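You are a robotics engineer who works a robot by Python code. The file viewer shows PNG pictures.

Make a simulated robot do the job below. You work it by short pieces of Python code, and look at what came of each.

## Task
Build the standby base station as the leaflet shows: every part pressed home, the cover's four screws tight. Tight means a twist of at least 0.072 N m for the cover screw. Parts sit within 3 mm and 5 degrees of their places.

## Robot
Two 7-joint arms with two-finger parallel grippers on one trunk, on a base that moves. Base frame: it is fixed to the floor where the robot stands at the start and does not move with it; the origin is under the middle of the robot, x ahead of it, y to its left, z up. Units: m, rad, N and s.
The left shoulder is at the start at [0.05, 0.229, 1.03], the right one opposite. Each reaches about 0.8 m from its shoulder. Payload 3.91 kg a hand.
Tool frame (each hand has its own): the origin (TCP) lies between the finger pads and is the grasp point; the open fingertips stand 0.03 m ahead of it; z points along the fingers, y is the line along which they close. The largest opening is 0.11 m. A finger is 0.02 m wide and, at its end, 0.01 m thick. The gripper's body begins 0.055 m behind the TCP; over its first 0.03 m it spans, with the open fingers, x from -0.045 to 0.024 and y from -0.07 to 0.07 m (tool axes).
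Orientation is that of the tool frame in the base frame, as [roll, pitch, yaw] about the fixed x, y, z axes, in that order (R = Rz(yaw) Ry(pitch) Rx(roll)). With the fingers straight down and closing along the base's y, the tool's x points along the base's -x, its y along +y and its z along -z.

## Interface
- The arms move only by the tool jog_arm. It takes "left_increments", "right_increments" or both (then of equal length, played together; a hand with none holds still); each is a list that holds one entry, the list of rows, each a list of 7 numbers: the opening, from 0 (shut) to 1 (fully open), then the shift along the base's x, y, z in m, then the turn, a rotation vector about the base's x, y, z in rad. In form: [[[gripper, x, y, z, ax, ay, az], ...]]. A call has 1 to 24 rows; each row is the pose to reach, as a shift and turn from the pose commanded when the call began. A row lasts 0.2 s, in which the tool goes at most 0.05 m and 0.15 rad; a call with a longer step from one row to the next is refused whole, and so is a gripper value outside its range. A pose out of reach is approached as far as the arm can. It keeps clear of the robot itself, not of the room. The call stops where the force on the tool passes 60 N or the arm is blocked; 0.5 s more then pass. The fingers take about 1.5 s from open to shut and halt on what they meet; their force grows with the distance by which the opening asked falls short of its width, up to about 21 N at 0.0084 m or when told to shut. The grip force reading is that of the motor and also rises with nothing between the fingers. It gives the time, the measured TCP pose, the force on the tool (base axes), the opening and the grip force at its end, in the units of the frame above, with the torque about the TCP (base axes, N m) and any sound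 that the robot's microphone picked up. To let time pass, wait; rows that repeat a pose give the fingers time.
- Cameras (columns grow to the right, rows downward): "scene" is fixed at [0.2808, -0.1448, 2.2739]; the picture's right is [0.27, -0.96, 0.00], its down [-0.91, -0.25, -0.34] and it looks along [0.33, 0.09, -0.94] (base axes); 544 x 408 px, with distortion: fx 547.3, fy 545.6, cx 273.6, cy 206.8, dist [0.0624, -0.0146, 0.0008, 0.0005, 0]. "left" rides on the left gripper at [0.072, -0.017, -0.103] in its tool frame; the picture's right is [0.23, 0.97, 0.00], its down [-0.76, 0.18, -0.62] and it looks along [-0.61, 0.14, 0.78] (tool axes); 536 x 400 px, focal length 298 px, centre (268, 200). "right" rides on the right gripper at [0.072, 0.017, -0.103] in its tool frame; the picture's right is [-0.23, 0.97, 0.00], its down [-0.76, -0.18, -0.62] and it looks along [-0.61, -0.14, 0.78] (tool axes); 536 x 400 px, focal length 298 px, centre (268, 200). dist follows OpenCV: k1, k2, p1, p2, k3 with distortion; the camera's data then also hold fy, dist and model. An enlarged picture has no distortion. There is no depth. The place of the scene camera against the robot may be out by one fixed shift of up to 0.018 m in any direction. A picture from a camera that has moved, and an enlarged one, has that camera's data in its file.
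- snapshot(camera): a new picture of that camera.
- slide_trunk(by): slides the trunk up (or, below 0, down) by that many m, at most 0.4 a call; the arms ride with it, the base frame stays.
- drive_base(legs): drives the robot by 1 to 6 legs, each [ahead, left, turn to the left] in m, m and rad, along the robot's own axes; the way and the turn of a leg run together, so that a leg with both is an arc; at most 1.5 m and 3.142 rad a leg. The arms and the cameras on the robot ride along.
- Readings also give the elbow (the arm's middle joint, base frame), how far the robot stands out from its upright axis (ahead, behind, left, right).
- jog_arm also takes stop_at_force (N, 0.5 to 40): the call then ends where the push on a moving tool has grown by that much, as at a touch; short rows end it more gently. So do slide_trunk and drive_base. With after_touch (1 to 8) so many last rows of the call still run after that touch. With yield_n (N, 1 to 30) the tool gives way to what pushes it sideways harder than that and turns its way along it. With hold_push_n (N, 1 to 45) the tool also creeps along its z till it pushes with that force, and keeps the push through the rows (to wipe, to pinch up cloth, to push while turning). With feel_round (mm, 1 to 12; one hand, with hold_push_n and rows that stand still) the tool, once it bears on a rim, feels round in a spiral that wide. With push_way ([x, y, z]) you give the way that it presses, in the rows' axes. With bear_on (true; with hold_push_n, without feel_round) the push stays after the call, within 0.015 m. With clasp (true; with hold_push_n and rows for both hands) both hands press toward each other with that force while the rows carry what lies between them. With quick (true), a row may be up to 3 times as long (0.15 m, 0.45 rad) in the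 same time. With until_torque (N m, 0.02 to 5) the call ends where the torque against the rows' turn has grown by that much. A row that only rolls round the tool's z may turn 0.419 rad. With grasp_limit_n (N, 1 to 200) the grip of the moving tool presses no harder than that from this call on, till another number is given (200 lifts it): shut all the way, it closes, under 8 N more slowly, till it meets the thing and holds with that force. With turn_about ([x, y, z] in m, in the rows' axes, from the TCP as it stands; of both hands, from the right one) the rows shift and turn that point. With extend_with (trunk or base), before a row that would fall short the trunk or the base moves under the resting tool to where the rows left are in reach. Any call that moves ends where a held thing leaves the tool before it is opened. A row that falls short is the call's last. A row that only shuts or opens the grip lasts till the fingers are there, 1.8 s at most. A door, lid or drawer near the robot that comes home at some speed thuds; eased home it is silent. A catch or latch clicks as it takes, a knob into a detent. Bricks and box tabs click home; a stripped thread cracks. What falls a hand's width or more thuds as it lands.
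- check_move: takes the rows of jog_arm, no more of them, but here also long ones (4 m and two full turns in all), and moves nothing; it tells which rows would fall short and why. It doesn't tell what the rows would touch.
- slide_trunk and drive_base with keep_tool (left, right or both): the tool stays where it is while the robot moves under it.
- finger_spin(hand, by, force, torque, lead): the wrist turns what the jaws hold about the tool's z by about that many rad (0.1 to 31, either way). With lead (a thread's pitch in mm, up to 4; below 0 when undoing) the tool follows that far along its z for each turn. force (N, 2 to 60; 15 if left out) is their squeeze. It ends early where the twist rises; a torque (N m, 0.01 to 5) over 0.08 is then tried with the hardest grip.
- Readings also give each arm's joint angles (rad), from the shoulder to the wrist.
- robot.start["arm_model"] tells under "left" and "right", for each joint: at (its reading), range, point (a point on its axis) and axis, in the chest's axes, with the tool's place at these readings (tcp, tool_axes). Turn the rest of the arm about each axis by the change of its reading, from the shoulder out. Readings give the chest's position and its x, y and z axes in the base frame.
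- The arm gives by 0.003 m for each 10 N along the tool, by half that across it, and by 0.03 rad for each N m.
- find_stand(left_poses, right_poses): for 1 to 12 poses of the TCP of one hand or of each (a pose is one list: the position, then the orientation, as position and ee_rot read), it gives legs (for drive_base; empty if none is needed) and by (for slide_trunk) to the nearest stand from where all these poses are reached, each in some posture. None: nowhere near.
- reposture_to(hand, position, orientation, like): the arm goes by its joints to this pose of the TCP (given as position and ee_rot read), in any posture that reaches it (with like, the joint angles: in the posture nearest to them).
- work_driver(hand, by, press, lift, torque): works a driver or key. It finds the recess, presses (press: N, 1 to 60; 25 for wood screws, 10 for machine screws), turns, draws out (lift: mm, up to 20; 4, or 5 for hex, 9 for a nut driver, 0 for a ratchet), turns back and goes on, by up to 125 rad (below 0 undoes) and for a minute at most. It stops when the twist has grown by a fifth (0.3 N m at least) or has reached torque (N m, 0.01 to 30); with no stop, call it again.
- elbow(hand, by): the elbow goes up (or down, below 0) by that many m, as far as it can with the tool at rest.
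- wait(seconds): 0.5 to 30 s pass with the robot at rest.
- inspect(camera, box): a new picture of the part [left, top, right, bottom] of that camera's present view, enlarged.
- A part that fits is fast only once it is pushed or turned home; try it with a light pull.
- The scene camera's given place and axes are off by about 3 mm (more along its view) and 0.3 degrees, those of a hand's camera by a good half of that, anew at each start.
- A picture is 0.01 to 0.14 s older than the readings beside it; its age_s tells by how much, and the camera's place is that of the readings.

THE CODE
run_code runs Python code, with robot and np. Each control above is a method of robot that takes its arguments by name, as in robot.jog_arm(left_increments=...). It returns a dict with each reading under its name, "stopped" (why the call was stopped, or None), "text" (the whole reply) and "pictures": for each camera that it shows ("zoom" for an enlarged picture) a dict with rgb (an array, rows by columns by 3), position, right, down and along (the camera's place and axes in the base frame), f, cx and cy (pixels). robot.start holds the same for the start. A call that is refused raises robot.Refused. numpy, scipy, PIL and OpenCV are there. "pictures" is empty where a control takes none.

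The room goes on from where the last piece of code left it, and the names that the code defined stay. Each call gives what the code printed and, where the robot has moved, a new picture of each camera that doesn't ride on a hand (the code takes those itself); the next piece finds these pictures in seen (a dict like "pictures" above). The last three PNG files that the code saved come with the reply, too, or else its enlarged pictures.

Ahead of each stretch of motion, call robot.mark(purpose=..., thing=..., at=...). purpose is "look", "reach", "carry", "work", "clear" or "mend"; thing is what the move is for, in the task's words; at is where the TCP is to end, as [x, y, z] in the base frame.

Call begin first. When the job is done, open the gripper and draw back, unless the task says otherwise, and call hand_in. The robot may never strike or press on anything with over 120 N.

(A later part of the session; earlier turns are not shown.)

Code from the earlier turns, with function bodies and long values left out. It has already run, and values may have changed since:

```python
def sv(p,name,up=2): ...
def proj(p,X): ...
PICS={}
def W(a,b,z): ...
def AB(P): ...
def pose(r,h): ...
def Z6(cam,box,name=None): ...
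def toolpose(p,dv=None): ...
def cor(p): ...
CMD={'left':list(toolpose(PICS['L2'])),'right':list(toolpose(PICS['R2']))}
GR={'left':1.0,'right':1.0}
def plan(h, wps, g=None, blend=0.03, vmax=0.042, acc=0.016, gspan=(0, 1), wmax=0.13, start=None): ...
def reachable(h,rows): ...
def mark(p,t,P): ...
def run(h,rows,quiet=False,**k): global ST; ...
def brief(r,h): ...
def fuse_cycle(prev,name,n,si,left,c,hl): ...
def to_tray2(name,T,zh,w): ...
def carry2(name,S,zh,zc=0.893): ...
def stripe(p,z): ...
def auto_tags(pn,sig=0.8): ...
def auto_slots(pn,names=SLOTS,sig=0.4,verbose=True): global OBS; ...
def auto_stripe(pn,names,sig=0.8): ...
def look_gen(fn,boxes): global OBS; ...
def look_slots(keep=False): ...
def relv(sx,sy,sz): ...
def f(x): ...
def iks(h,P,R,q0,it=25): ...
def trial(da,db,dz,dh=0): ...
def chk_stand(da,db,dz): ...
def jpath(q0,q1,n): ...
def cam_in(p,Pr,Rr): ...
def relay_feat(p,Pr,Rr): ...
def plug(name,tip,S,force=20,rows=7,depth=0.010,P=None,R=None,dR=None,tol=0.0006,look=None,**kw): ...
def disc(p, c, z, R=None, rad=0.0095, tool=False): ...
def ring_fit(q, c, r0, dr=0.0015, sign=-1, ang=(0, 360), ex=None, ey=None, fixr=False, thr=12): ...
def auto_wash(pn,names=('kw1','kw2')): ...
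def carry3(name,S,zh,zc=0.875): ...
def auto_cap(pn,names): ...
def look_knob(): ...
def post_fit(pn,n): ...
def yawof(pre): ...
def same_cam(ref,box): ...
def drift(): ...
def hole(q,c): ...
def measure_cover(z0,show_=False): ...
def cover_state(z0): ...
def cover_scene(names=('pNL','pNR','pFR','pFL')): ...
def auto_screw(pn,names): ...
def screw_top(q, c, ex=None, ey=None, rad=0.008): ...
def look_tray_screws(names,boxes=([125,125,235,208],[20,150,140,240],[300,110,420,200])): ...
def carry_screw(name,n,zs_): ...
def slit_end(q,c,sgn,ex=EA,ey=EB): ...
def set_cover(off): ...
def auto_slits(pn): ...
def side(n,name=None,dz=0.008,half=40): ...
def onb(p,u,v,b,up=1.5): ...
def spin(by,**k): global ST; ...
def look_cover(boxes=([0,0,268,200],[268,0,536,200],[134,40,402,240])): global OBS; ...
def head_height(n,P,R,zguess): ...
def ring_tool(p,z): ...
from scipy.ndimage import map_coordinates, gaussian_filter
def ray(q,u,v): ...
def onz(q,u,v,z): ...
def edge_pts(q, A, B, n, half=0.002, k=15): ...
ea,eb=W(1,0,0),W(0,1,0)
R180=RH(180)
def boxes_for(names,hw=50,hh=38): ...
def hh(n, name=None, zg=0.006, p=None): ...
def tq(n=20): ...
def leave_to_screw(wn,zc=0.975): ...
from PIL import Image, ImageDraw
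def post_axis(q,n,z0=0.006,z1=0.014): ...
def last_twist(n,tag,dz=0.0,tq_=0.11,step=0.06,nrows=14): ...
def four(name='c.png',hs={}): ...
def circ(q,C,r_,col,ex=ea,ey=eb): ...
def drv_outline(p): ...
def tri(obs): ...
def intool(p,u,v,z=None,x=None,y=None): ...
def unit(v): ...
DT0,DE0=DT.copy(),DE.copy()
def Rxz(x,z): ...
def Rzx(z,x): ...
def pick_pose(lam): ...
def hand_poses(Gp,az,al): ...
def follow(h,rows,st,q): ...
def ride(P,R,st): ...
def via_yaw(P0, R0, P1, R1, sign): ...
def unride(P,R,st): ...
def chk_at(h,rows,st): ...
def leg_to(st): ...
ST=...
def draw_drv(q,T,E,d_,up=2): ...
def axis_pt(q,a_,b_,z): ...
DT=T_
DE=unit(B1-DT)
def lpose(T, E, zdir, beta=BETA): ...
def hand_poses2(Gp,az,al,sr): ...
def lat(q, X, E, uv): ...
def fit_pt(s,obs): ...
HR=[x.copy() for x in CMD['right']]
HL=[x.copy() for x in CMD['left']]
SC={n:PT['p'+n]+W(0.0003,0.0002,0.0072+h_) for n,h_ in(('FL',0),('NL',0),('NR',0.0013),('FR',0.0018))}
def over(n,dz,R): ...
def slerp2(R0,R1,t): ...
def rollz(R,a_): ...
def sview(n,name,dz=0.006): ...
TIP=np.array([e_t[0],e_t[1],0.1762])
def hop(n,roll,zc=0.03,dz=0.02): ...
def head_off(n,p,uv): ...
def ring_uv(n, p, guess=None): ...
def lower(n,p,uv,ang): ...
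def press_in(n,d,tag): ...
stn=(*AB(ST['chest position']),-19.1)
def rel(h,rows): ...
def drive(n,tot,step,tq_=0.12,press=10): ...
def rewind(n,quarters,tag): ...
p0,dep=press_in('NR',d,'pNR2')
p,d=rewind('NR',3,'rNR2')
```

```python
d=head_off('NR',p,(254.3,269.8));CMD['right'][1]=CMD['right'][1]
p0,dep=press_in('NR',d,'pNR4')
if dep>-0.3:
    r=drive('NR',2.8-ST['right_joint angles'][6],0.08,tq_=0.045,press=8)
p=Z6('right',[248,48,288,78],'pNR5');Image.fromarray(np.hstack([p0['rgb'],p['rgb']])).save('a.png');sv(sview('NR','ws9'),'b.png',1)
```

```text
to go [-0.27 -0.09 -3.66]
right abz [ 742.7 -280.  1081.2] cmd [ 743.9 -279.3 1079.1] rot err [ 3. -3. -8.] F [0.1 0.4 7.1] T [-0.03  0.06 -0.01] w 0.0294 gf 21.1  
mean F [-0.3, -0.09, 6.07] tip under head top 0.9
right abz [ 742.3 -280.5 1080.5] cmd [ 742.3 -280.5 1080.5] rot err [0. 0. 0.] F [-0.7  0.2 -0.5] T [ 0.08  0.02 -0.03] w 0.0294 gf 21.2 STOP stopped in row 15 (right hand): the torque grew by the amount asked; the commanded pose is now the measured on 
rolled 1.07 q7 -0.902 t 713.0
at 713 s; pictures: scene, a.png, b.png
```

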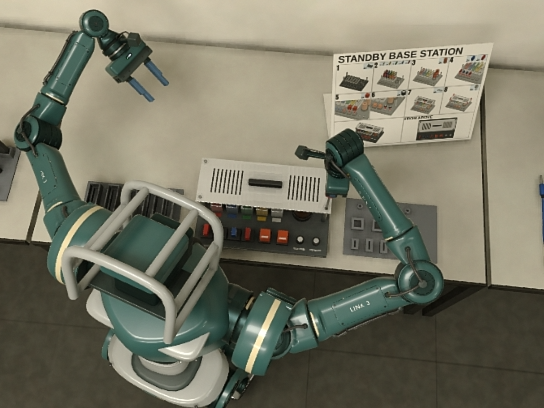

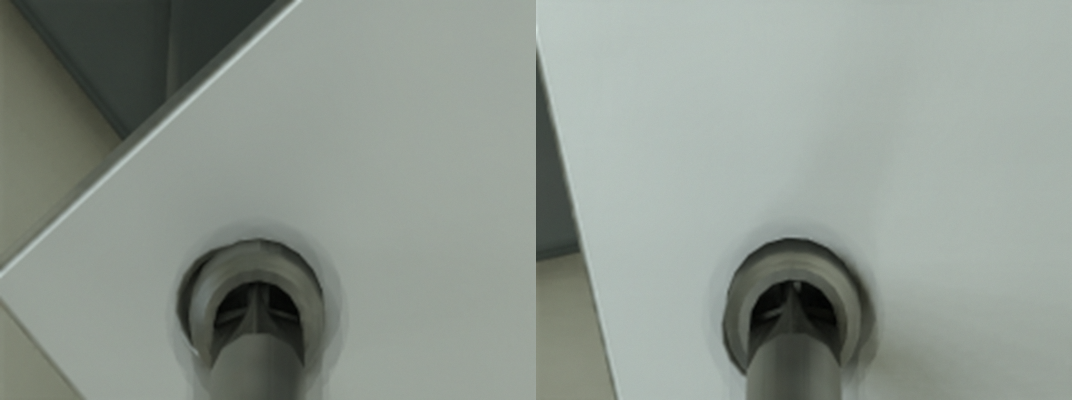

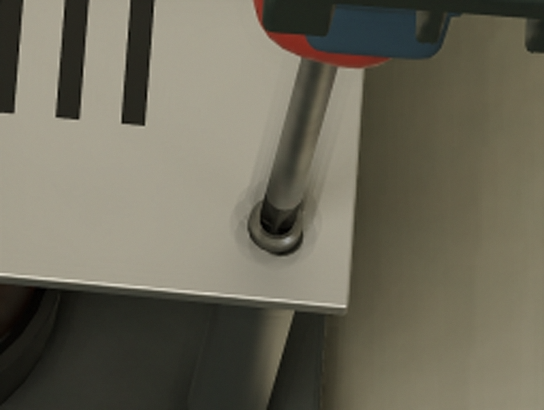

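```python
def final(n,tag,tq_=0.12):
    C0,R0=CMD['right'];mark('work','cover screw',C0);tw=C0+R0@TIP;q7=ST['right_joint angles'][6]
    rows=[(0.0,C0,R0)]*4+[(0.0,tw-rollz(R0,0.03*k)@TIP,rollz(R0,0.03*k)) for k in range(1,21)]
    r=run('right',rows,hold_push_n=10,until_torque=tq_,quiet=True)
    if r['stopped']: CMD['right']=list(pose(r,'right'))
    brief(r,'right');print('rolled',round(r['right_joint angles'][6]-q7,3),'q7',r['right_joint angles'][6],'heard' in r['text'])
    return Z6('right',[248,48,288,78],tag)
p=final('NR','pNR6');Image.fromarray(np.hstack([PICS['pNR5']['rgb'],p['rgb']])).save('a.png')
```

```text
right abz [ 740.2 -280.6 1080.6] cmd [ 740.2 -280.6 1080.6] rot err [0. 0. 0.] F [-0.6  0.2 -0.5] T [-0.02 -0.03  0.04] w 0.0294 gf 21.1 STOP stopped in row 13 (right hand): the torque grew by the amount asked; the commanded pose is now the measured on 
rolled 0.237 q7 -0.665 False
at 717 s; pictures: scene, a.png
```

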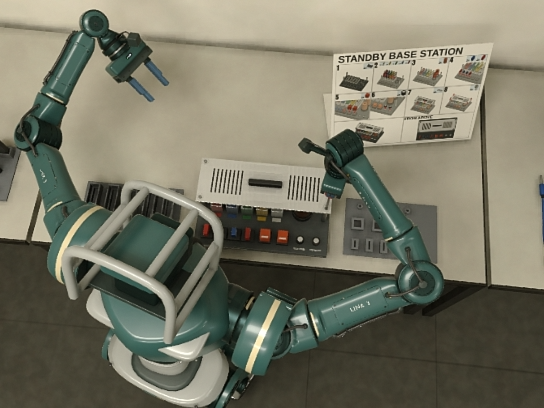

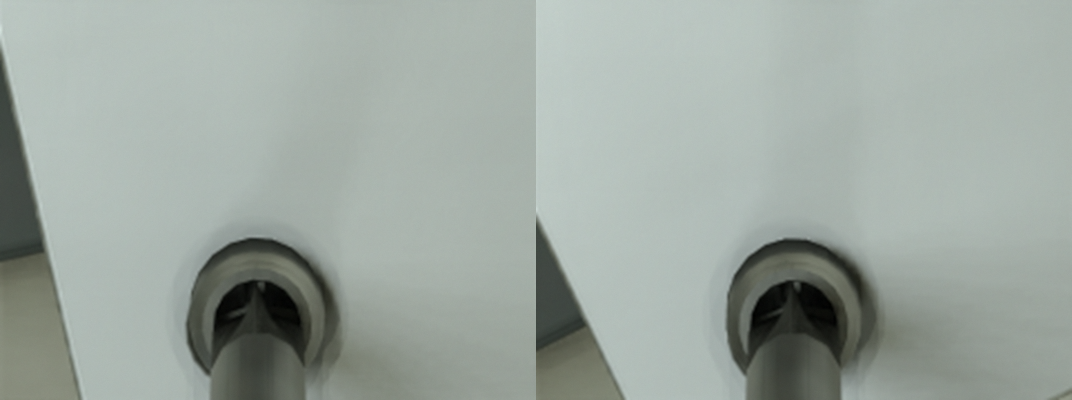

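```python
C0,R0=CMD['right'];R1=rollz(R180,np.radians(-186));Pf=over('FR',0.018,R1);zt=0.927+TIP[2]
rows=plan('right',[(np.r_[C0[:2],zt],R0),(np.r_[Pf[:2],zt+0.003],R1),(Pf,R1)],blend=[0.012,0.004],acc=0.012,vmax=0.042,wmax=0.14)
print(len(rows),[tuple(np.round(AB(P_+R_@TIP)*1000).astype(int).tolist()) for g_,P_,R_ in rows[:4]+rows[4::3]]);t=reachable('right',rows);print(t)
assert t.startswith('every')
mark('reach','cover screw',over('FR',-0.001,R1));r=run('right',rows);print(r['right_joint angles'])
p=Z6('right',[248,50,288,80],'hFR');sv(p,'a.png',2);print(ring_uv('FR',p))
```

```text
18 [(741, -278, 910), (747, -278, 926), (751, -278, 927), (754, -278, 927), (761, -278, 928), (784, -278, 928), (807, -278, 929), (830, -278, 930), (843, -279, 930)]
every row is in reach
right abz [ 848.4 -279.8 1101.9] cmd [ 848.1 -278.  1102.1] rot err [4. 0. 2.] F [ 0.4  0.4 -0.8] T [0.   0.01 0.  ] w 0.0294 gf 20.7  
[1.906, 0.536, -1.548, 1.304, -1.335, 1.831, -2.777]
ring [253.3 199. ] 1.57
[253.2728 199.0326]
at 721 s; pictures: scene, a.png
```

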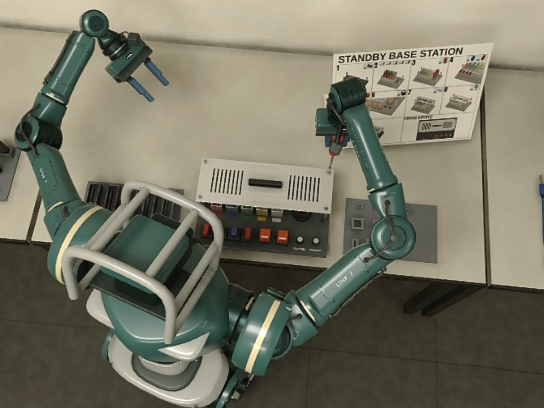

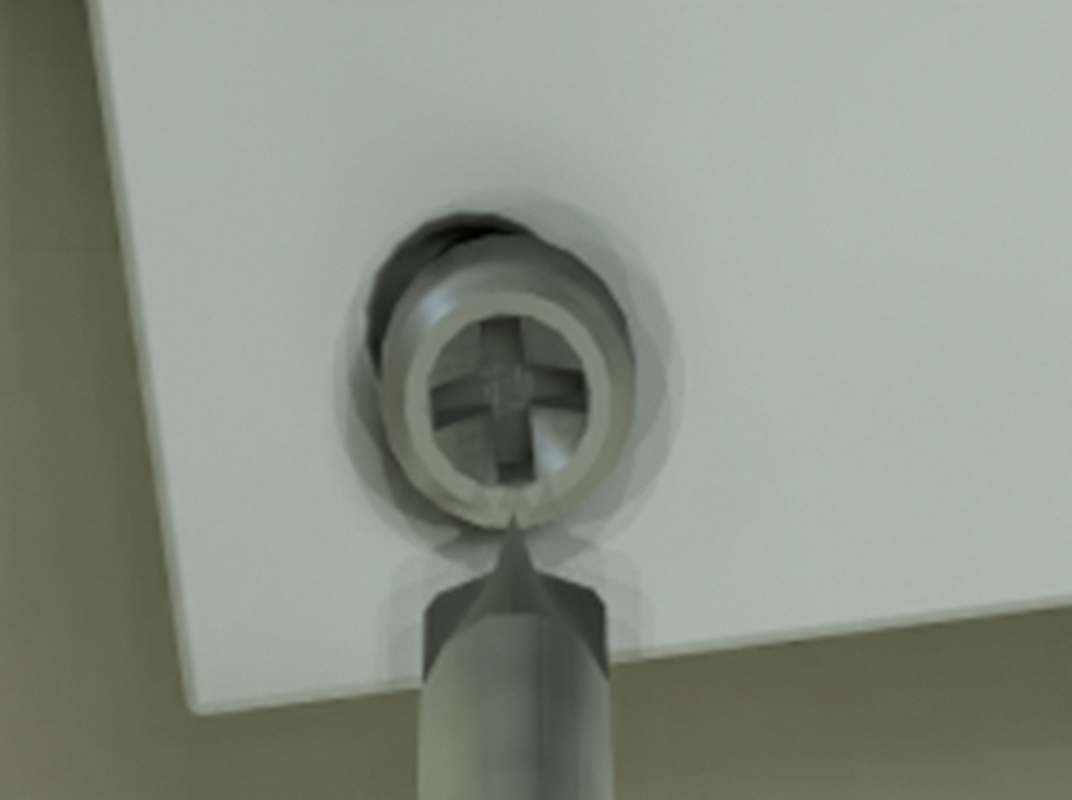

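```python
p=lower('FR',p,(508/2-0.25,402/2-0.25),-5.0);uv=ring_uv('FR',p);d=head_off('FR',p,uv);sv(p,'a.png',2);print(ST['right_joint angles'])
```

```text
to go [ -0.98  -0.15 -18.  ]
right abz [ 849.  -278.5 1088.5] cmd [ 847.6 -278.  1087.6] rot err [ 2. -2. -3.] F [-0.4  0.3 -0.9] T [-0.04  0.01 -0.02] w 0.0294 gf 21.1  
ring [258.8 245.7] 1.15
to go [-1.54  0.12 -4.19]
[1.88, 0.55, -1.548, 1.335, -1.353, 1.808, -2.848]
at 723 s; pictures: scene, a.png
```

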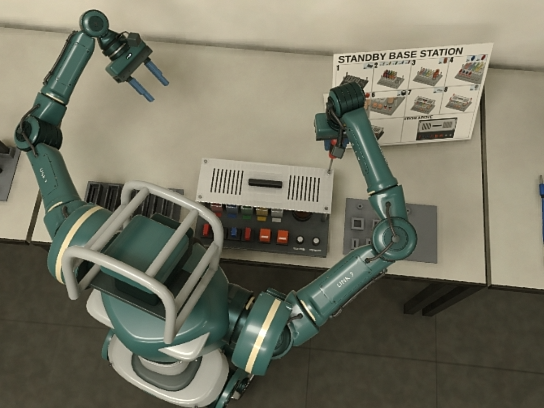

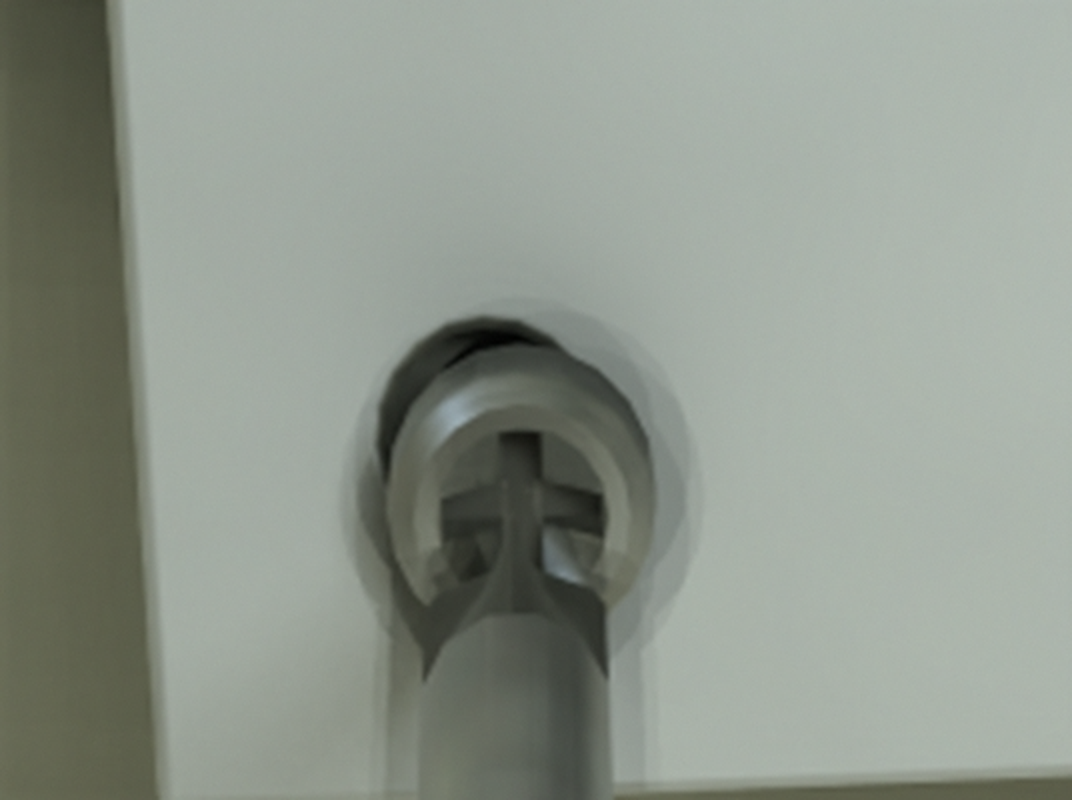

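```python
d=head_off('FR',p,(260.3,260.3))
p0,dep=press_in('FR',d,'pFR0')
assert dep>-0.5
r=drive('FR',2.8-ST['right_joint angles'][6],0.12,tq_=0.05,press=8)
p=Z6('right',[248,48,288,78],'pFR1');Image.fromarray(np.hstack([p0['rgb'],p['rgb']])).save('a.png')
if not r['stopped']:
    SC['FR'][2]-=0.0007
    p,d=rewind('FR',3,'rFR1');sv(p,'b.png',2);CMD['right'][0][2]=ST['right_position'][2]+0.0005
```

```text
to go [-0.6   0.18 -4.19]
right abz [ 847.4 -278.2 1083. ] cmd [ 847.1 -277.9 1081. ] rot err [-1. -0. -3.] F [-0.7 -0.3  6.6] T [-0.12  0.18  0.02] w 0.0294 gf 21.0  
mean F [-0.55, -0.53, 6.02] tip under head top 1.25
right abz [ 844.1 -280.8 1083. ] cmd [ 844.7 -279.9 1080.6] rot err [4. 2. 4.] F [-0.6  0.6  8.1] T [-0.03  0.1   0.05] w 0.0294 gf 21.6  
right abz [ 846.2 -277.8 1081.1] cmd [ 846.4 -277.2 1078.8] rot err [ 0. -3.  2.] F [-0.6  0.8  7.5] T [-0.01  0.04  0.01] w 0.0294 gf 21.5  
rolled 5.59 q7 2.747 t 735.5
right abz [ 849.2 -280.7 1086.1] cmd [ 847.3 -279.2 1087.3] rot err [ 1.  2. -1.] F [ 0.5  0.9 -0.2] T [-0.   -0.01 -0.02] w 0.0294 gf 21.4  
q7 -1.986
ring [259.6 246. ] 0.78
to go [-1.02  1.45 -3.27]
at 739 s; pictures: scene, a.png, b.png
```

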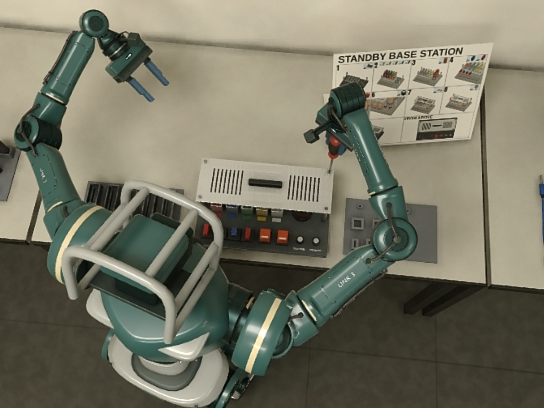

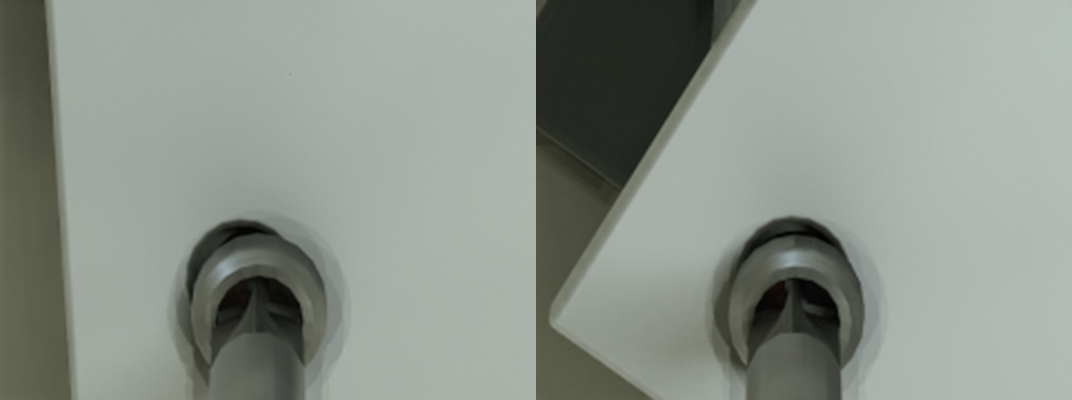

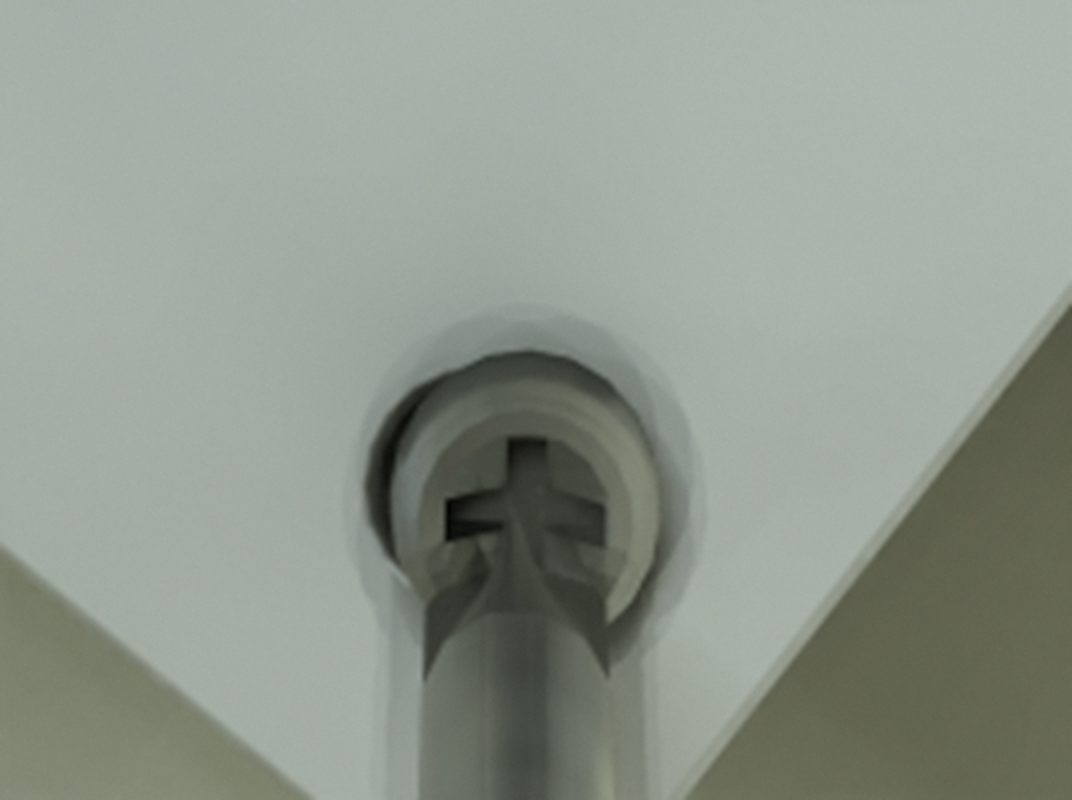

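```python
d=head_off('FR',p,(263.0,262.3))
p0,dep=press_in('FR',d,'pFR2')
assert dep>-0.5
r=drive('FR',2.8-ST['right_joint angles'][6],0.1,tq_=0.045,press=8)
p=Z6('right',[248,48,288,78],'pFR3');Image.fromarray(np.hstack([p0['rgb'],p['rgb']])).save('a.png')
if not r['stopped']:
    SC['FR'][2]-=0.0006
    p,d=rewind('FR',3,'rFR2');sv(p,'b.png',2);CMD['right'][0][2]=ST['right_position'][2]+0.0005
```

```text
to go [-0.2   0.78 -3.27]
right abz [ 848.1 -279.8 1082. ] cmd [ 847.1 -278.7 1079.8] rot err [ 1.  0. -4.] F [-0.8  0.   7.3] T [0.   0.13 0.  ] w 0.0294 gf 20.9  
mean F [-0.67, -0.09, 6.09] tip under head top 1.0
right abz [ 843.9 -280.  1081.9] cmd [ 844.1 -278.8 1079.8] rot err [ 4. -1. -3.] F [ 0.1 -0.1  6.9] T [-0.07  0.11  0.02] w 0.0294 gf 20.7  
right abz [ 847.  -277.5 1080.5] cmd [ 846.2 -276.7 1078.6] rot err [-2. -1. -2.] F [-0.3 -0.6  6.2] T [-0.11  0.17  0.  ] w 0.0294 gf 21.4  
rolled 4.759 q7 2.78 t 751.7
right abz [ 848.7 -280.  1084.7] cmd [ 847.1 -278.7 1086.7] rot err [-1. -0. -5.] F [-0.4  0.6  0.1] T [ 0.01 -0.    0.04] w 0.0294 gf 20.4  
q7 -1.986
ring [250.4 259.2] 0.81
to go [-1.22  0.71 -1.79]
at 755 s; pictures: scene, a.png, b.png
```

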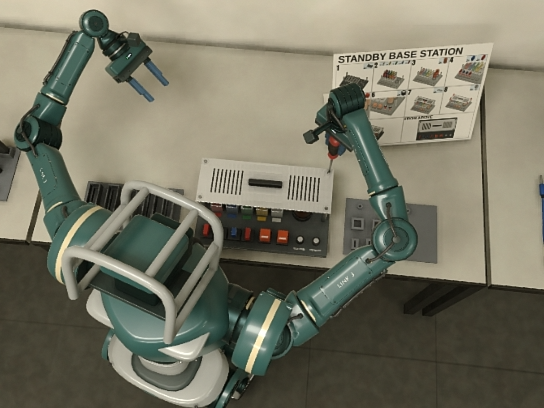

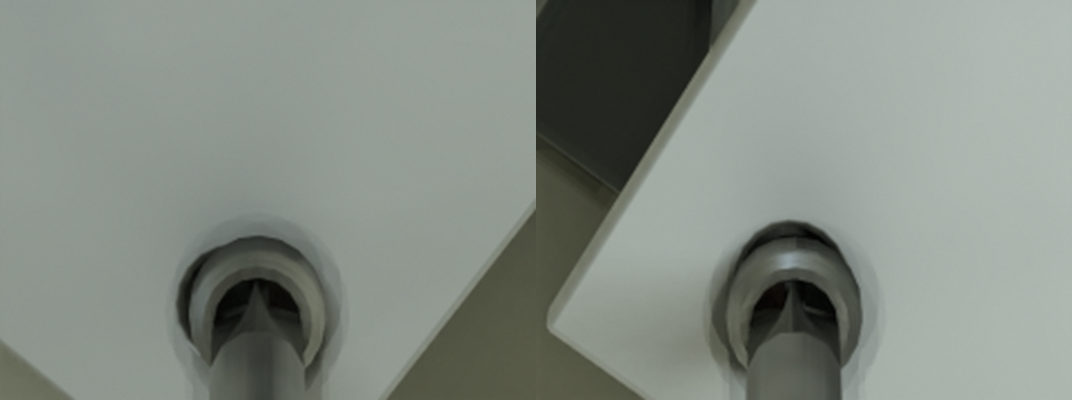

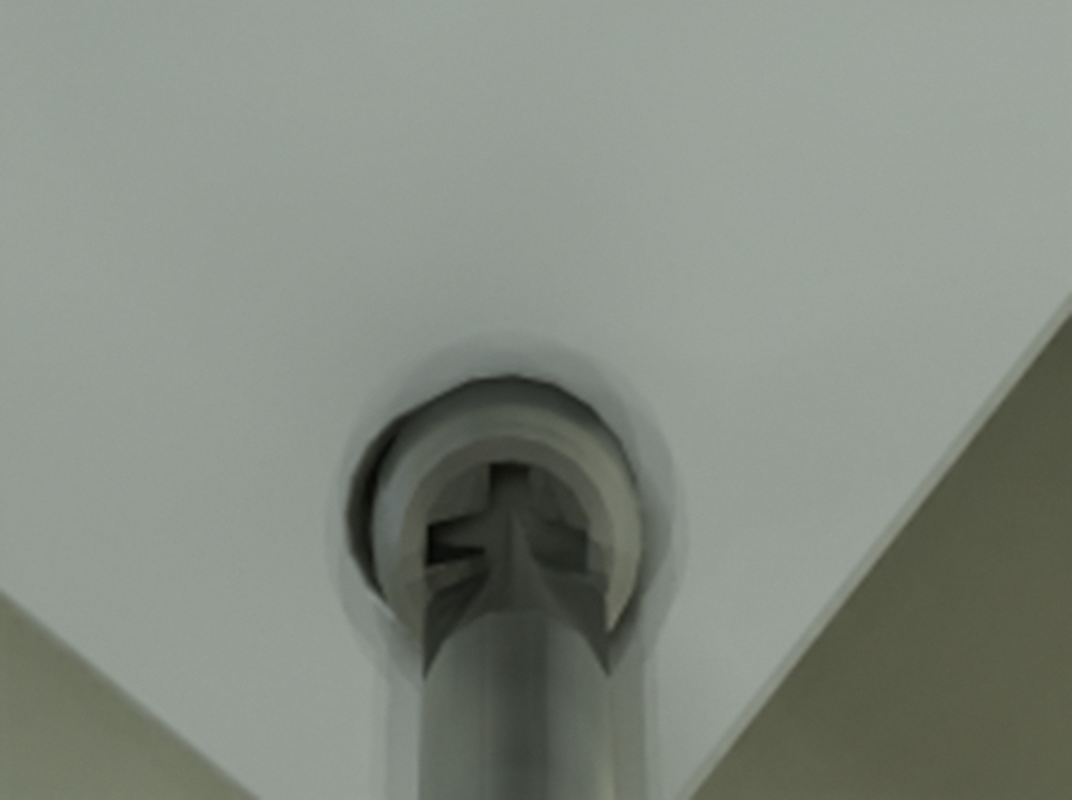

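```python
d=head_off('FR',p,(253.8,274.3))
p0,dep=press_in('FR',d,'pFR4')
assert dep>-0.5
r=drive('FR',2.45-ST['right_joint angles'][6],0.08,tq_=0.045,press=8)
p=Z6('right',[248,48,288,78],'pFR5');ims=[p0['rgb'],p['rgb']]
if r['stopped'] and 'torque grew' in r['stopped']:
    ims.append(final('FR','pFR6')['rgb'])
Image.fromarray(np.hstack(ims)).save('a.png');sv(sview('FR','ws10'),'b.png',1)
```

```text
to go [-0.44  0.1  -1.79]
right abz [ 845.6 -280.6 1081.8] cmd [ 846.8 -278.6 1079.8] rot err [ 2. -4. -7.] F [0.3 0.4 6.7] T [0.08 0.04 0.  ] w 0.0294 gf 20.9  
mean F [-0.37, 0.29, 6.37] tip under head top 0.56
right abz [ 843.4 -280.7 1080.7] cmd [ 844.3 -279.4 1078.4] rot err [ 2. -4.  1.] F [-0.7  0.2  7.8] T [-0.02  0.07 -0.01] w 0.0294 gf 21.1  
right abz [ 843.4 -279.3 1081.3] cmd [ 843.4 -279.3 1081.3] rot err [0. 0. 0.] F [-0.9 -0.9 -0.4] T [ 0.02 -0.01 -0.01] w 0.0294 gf 21.1 STOP stopped in row 9 (right hand): the torque grew by the amount asked; the commanded pose is now the measured one 
rolled 2.557 q7 0.574 t 764.9
right abz [ 842.7 -278.4 1081.3] cmd [ 842.7 -278.4 1081.3] rot err [0. 0. 0.] F [ 1.5 -0.1 -0.4] T [-0.04 -0.01  0.05] w 0.0294 gf 20.7 STOP stopped in row 11 (right hand): the torque grew by the amount asked; the commanded pose is now the measured on 
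rolled 0.175 q7 0.749 False
at 769 s; pictures: scene, a.png, b.png
```

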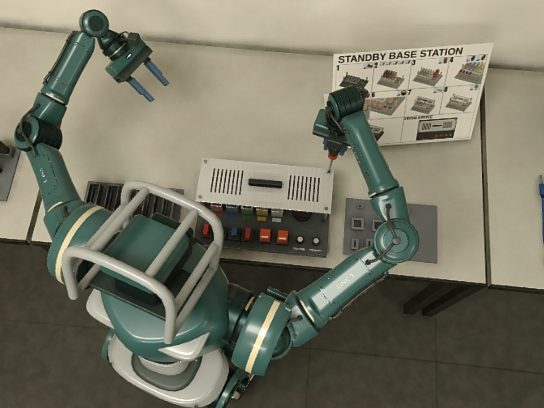

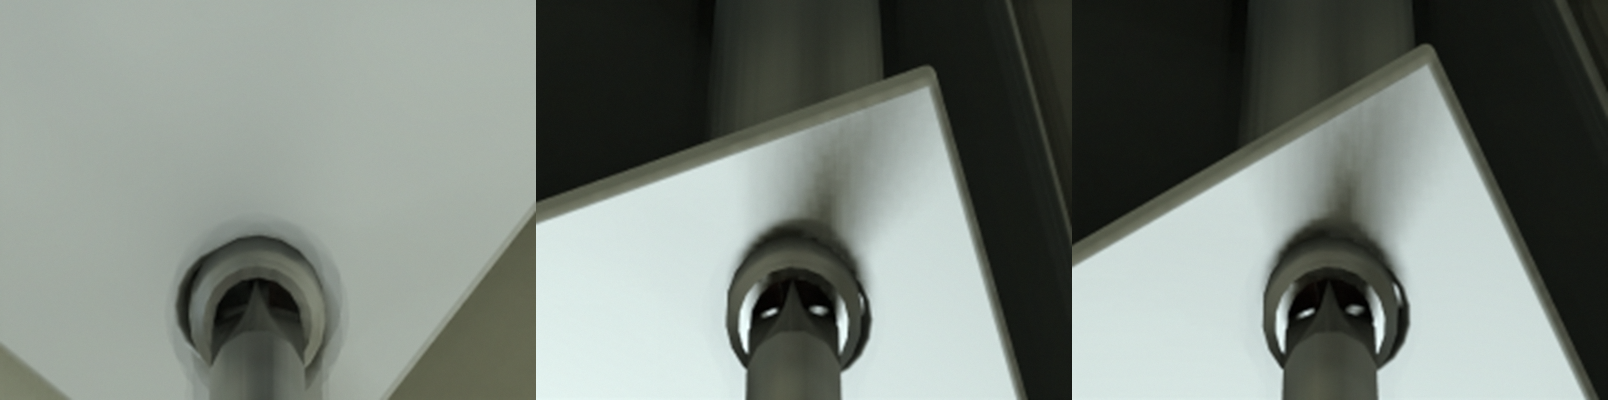

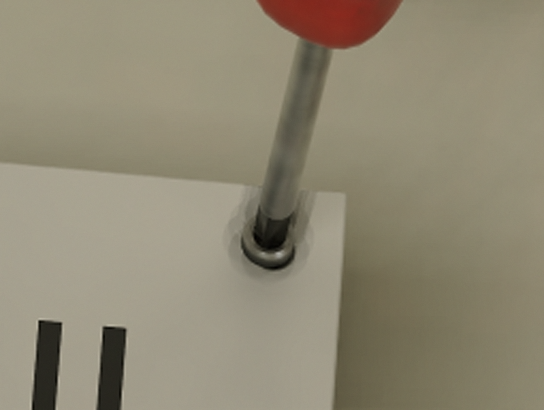

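```python
def unroll(nm,T,E,s0=0.100,s1=0.206,half=0.018,k=9):
    # the handle's upper face, mapped to a flat view along its axis
    p=PICS[nm];q=cor(p);n=unit(np.cross([0,0,1.],E));up=np.cross(E,n)
    S=np.arange(s0,s1,0.001/k);Y=np.arange(-half,half,0.001/k);rs=np.interp(S,[0.103,0.110,0.128,0.155,0.195,0.205],[0.009,0.0135,0.0125,0.0165,0.0165,0.008])
    SS,YY=np.meshgrid(S,Y);RR=np.broadcast_to(rs,SS.shape);H_=0.91*RR*np.clip(1-np.abs(np.clip(YY/RR,-1,1))**2.6,0,1)**(1/2.6)
    X=T+SS[...,None]*E+YY[...,None]*n+H_[...,None]*up;uv=proj(q,X.reshape(-1,3))
    im=np.stack([map_coordinates(p['rgb'][...,c].astype(float),[uv[:,1],uv[:,0]],order=1).reshape(SS.shape) for c in range(3)],-1)
    return np.clip(255*(im/170)**0.7,0,255).astype(np.uint8)
T0b=DT0+[0,0,0];ims=[unroll('dl3',DT0,DE0),unroll('dl7',DT,DE),unroll('drv',DT0,DE0),unroll('drv2',DT,DE)]
Image.fromarray(np.vstack(ims)).save('a.png')
```

```text
at 769 s; pictures: a.png
```

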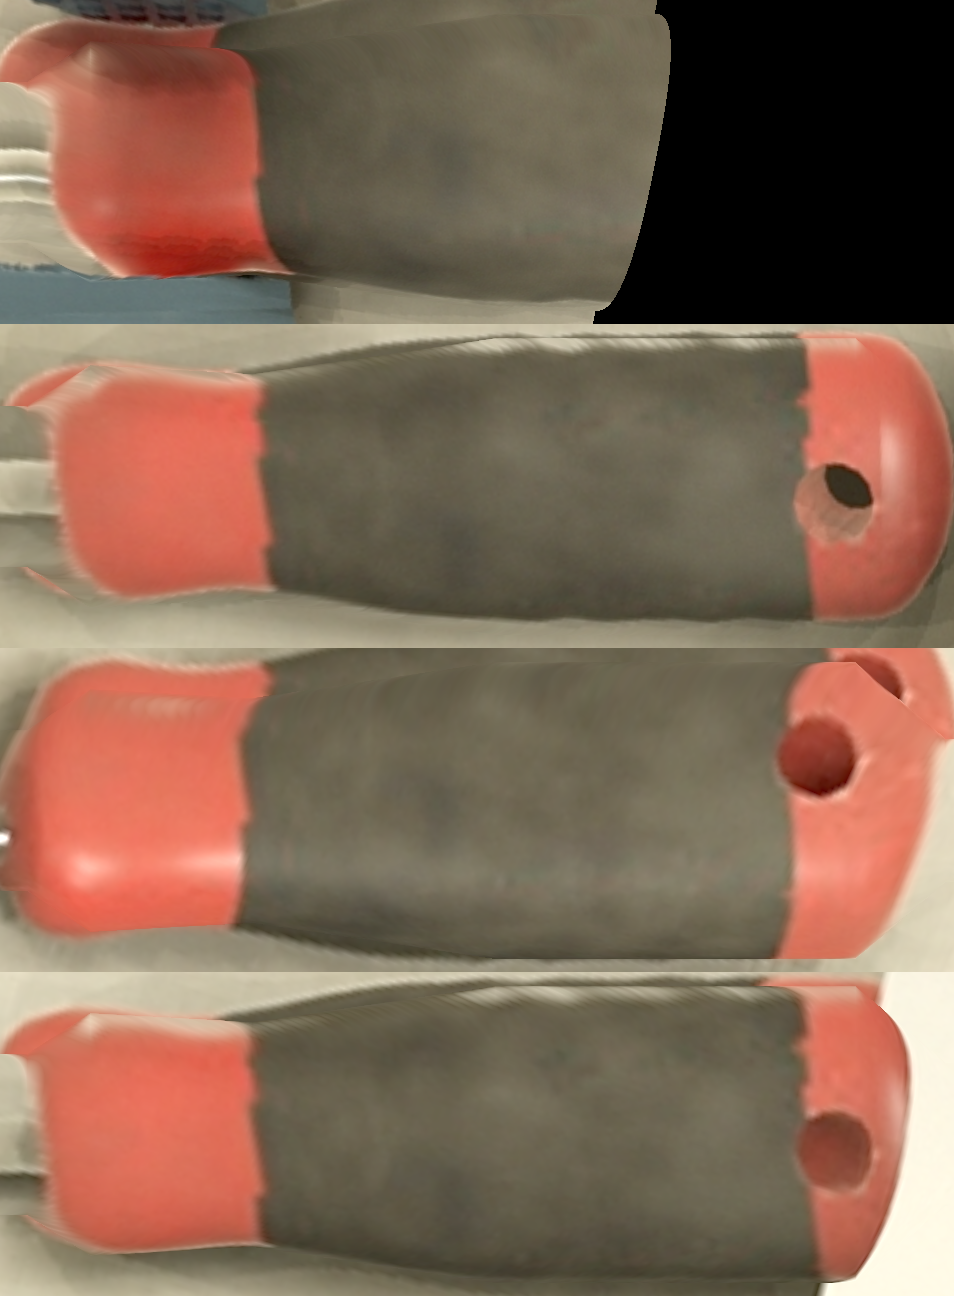

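```python
DEb=unit(DT0+0.185*DE0-[0,0,0.0025]-DT0)   # the axis as it lay, with the barrel's true height
ZG=0.0205;SG=0.163
C0,R0=CMD['right'];Rmid=slerp2(R0,HR[1],0.35)
rows=plan('right',[(C0+[0,0,0.034],R0),(W(0.895,-0.13,1.09),Rmid),(HR[0],HR[1])],blend=[0.02,0.09],acc=0.009,vmax=0.036,wmax=0.11)
tp=np.array([AB(P_+R_@TIP) for g_,P_,R_ in rows]);print(len(rows),np.round(tp*1000).astype(int).tolist());t=reachable('right',rows);print(t)
zl=unit(HL[1][:,2]-HR[1][:,2]*(HL[1][:,2]@HR[1][:,2]));Tn=HR[0]+HR[1]@TIP;En=unit(HR[0]-Tn)
Pl,Rl=lpose(Tn,En,zl,0.0)
for back in(0.0,0.012,0.02,0.028):
    Pb,Rb_=lpose(DT0-ea*back,DEb,np.array([0,0,-1.]),0.0);Pu=Pb+[0,0,0.06]
    rl=plan('left',[(Pl-Rl[:,2]*0.05,Rl),(Pl,Rl),(Pl-Rl[:,2]*0.03,Rl),((Pu+Pl)/2+[0,0,0.0],via_yaw(Pl,Rl,Pu,Rb_,-1)),(Pu,Rb_),(Pb,Rb_)])
    print(back,np.round(AB(Pb)*1000),reachable('left',rl)[:200],follow('left',rl,stn,np.array(ST['left_joint angles'])))
assert t.startswith('every') and tp[2:][tp[2:,0]<0.875,2].min()>0.925
mark('carry','screwdriver',HR[0]);r=run('right',rows)
four('a.png')
p=Z6('right',[170,0,370,240],'dr9');q=cor(p);im=Image.fromarray(p['rgb']).resize((1072,800),Image.BICUBIC);d_=ImageDraw.Draw(im);Pm,Rm=toolpose(p);draw_drv(q,Pm+Rm[:,2]*0.1762,-Rm[:,2],d_);im.save('b.png')
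```

```text
18 [[845, -278, 910], [845, -278, 923], [850, -265, 936], [861, -235, 934], [875, -198, 930], [889, -161, 927], [903, -125, 921], [917, -90, 914], [931, -58, 907], [945, -27, 901], [958, 3, 894], [971, 31, 887], [984, 59, 880], [998, 86, 873], [1009, 109, 868], [1017, 125, 865], [1022, 135, 863], [1023, 138, 862]]
every row is in reach
0.0 [1151.  180.  815.] left hand would fall short: row 14, 15, 16, 17, 18, 19, 20, 21, 22, 23, 24 (row 14: joint 4 at its end (1 is at the shoulder); short by 0.023 m and 0.244 rad; no clear posture reaches the last pose fr (array([ 1.3799,  0.2195, -1.6764,  0.064 ,  1.6566, -1.3649, -1.6511]), (-0.02, 4, 28), np.float64(23.9))
0.012 [1139.  180.  815.] left hand would fall short: row 14, 15, 16, 17, 18, 19, 20, 23, 24 (row 14: joint 4 at its end (1 is at the shoulder); short by 0.006 m and 0.07 rad; the last pose is in reach with the trunk moved by  (array([ 1.3779,  0.2056, -1.6638,  0.0419,  1.6421, -1.3702, -1.659 ]), (0.01, 4, 31), np.float64(12.1))
0.02 [1131.  180.  815.] left hand would fall short: row 16, 17, 18, 19 (row 16: the arm is stretched; short by 0.023 m and 0.244 rad; another posture of the arm reaches the last pose; with extend_with the robot looks for a p (array([ 1.3849,  0.2468, -1.7016,  0.1312,  1.6653, -1.3643, -1.6107]), (-0.0, 4, 21), np.float64(5.1))
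0.028 [1123.  180.  815.] every row is in reach (array([ 1.4078,  0.383 , -1.7348,  0.4163,  1.6593, -1.3476, -1.4612]), (0.11, 6, 16), np.float64(0.1))
right abz [952.7  22.  971.3] cmd [952.2  20.3 972.7] rot err [1. 1. 4.] F [-0.6  0.1 -1.5] T [-0.04 -0.   -0.02] w 0.0294 gf 20.8
at 773 s; pictures: scene, a.png, b.png
```

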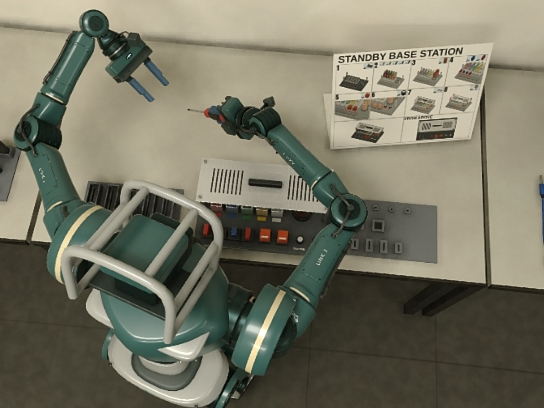

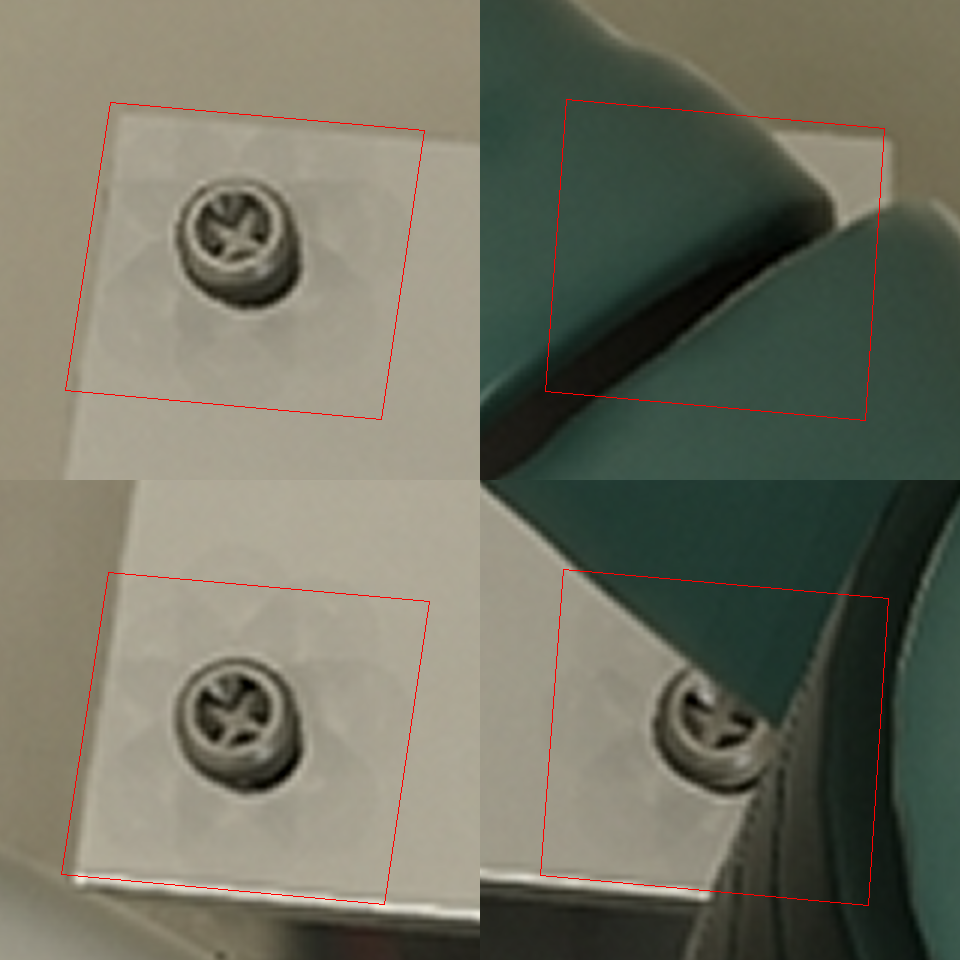

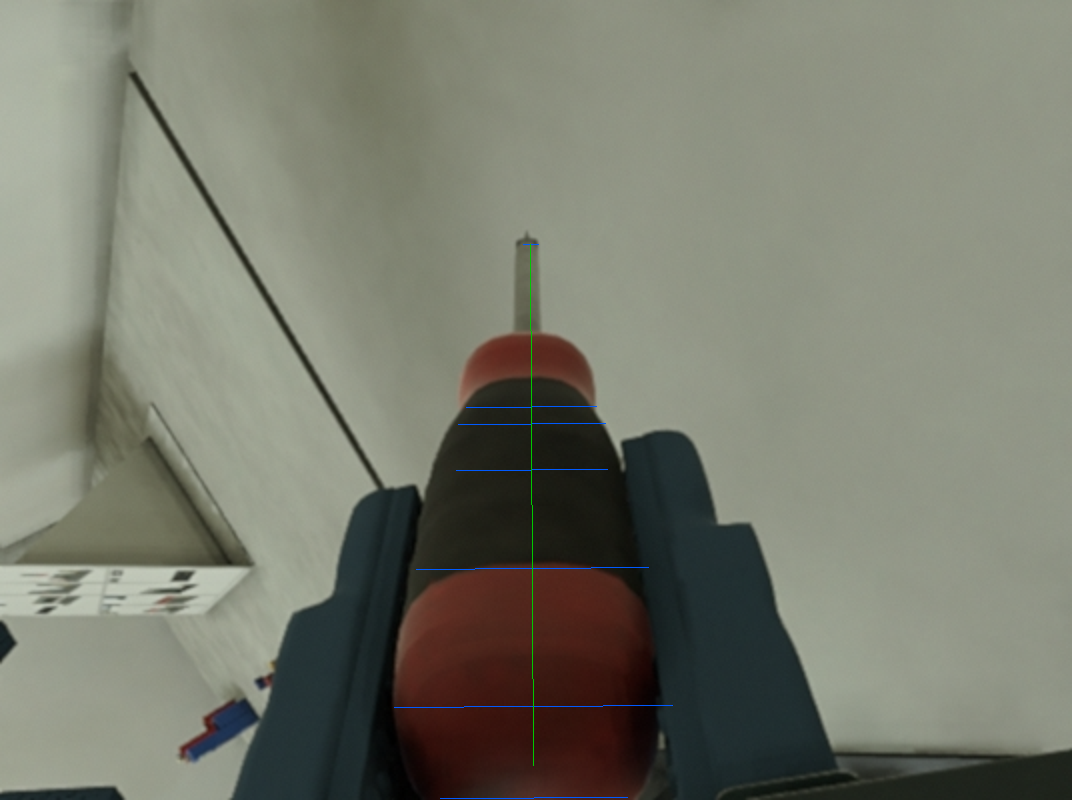

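```python
Tn=Pm+Rm@TIP;En=unit(Pm+Rm@[0.0006,-0.0003,0]-Tn);zl=unit(Rm[:,1]*np.sign(Rm[:,1]@HL[1][:,2]))
Pl,Rl=lpose(Tn,En,zl,np.radians(2));print(np.round(AB(Pl)*1000,1),np.round(AB(HL[0])*1000,1))
rows=plan('left',[(Pl-Rl[:,2]*0.085,Rl),(Pl-Rl[:,2]*0.03,Rl)],blend=0.04,acc=0.01);rows2=[(GR['left'],Pl-Rl[:,2]*s_,Rl) for s_ in(0.018,0.009,0.003,0.0)]
rows=plan('left',[(Pl-Rl[:,2]*0.085,Rl),(Pl,Rl)],blend=0.04,acc=0.007,vmax=0.03)
print(len(rows),reachable('left',rows));mark('reach','screwdriver',Pl)
r=run('left',rows);brief(r,'right')
p=Z6('right',[120,40,400,250],'dr10');sv(p,'a.png',2)
p=Z6('left',[150,0,400,240],'dl12');q=cor(p);im=Image.fromarray(p['rgb']).resize((1072,800),Image.BICUBIC);d_=ImageDraw.Draw(im);draw_drv(q,Tn,En,d_);im.save('b.png')
Pq,Rq=toolpose(p);print('barrel in left tool',np.round(Rq.T@(Tn+SG*En-Pq)*1000,2),'axis',np.round(Rq.T@En,3))
```

```text
[966.   40.9 978.4] [966.7  41.6 977. ]
11 every row is in reach
left abz [964.4  37.1 978.8] cmd [966.   40.9 978.4] rot err [ 2.  2. -9.] F [ 0.   0.1 -0.2] T [ 0.01  0.02 -0.02] w 0.0479 gf 0.1  
right abz [952.7  21.6 971.8] cmd [952.2  20.3 972.7] rot err [1. 1. 4.] F [ 0.5  0.4 -1. ] T [-0.04  0.06 -0.02] w 0.0294 gf 21.1  
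barrel in left tool [-3.17  0.13 18.52] axis [ 0.999 -0.005  0.033]
at 775 s; pictures: scene, a.png, b.png
```

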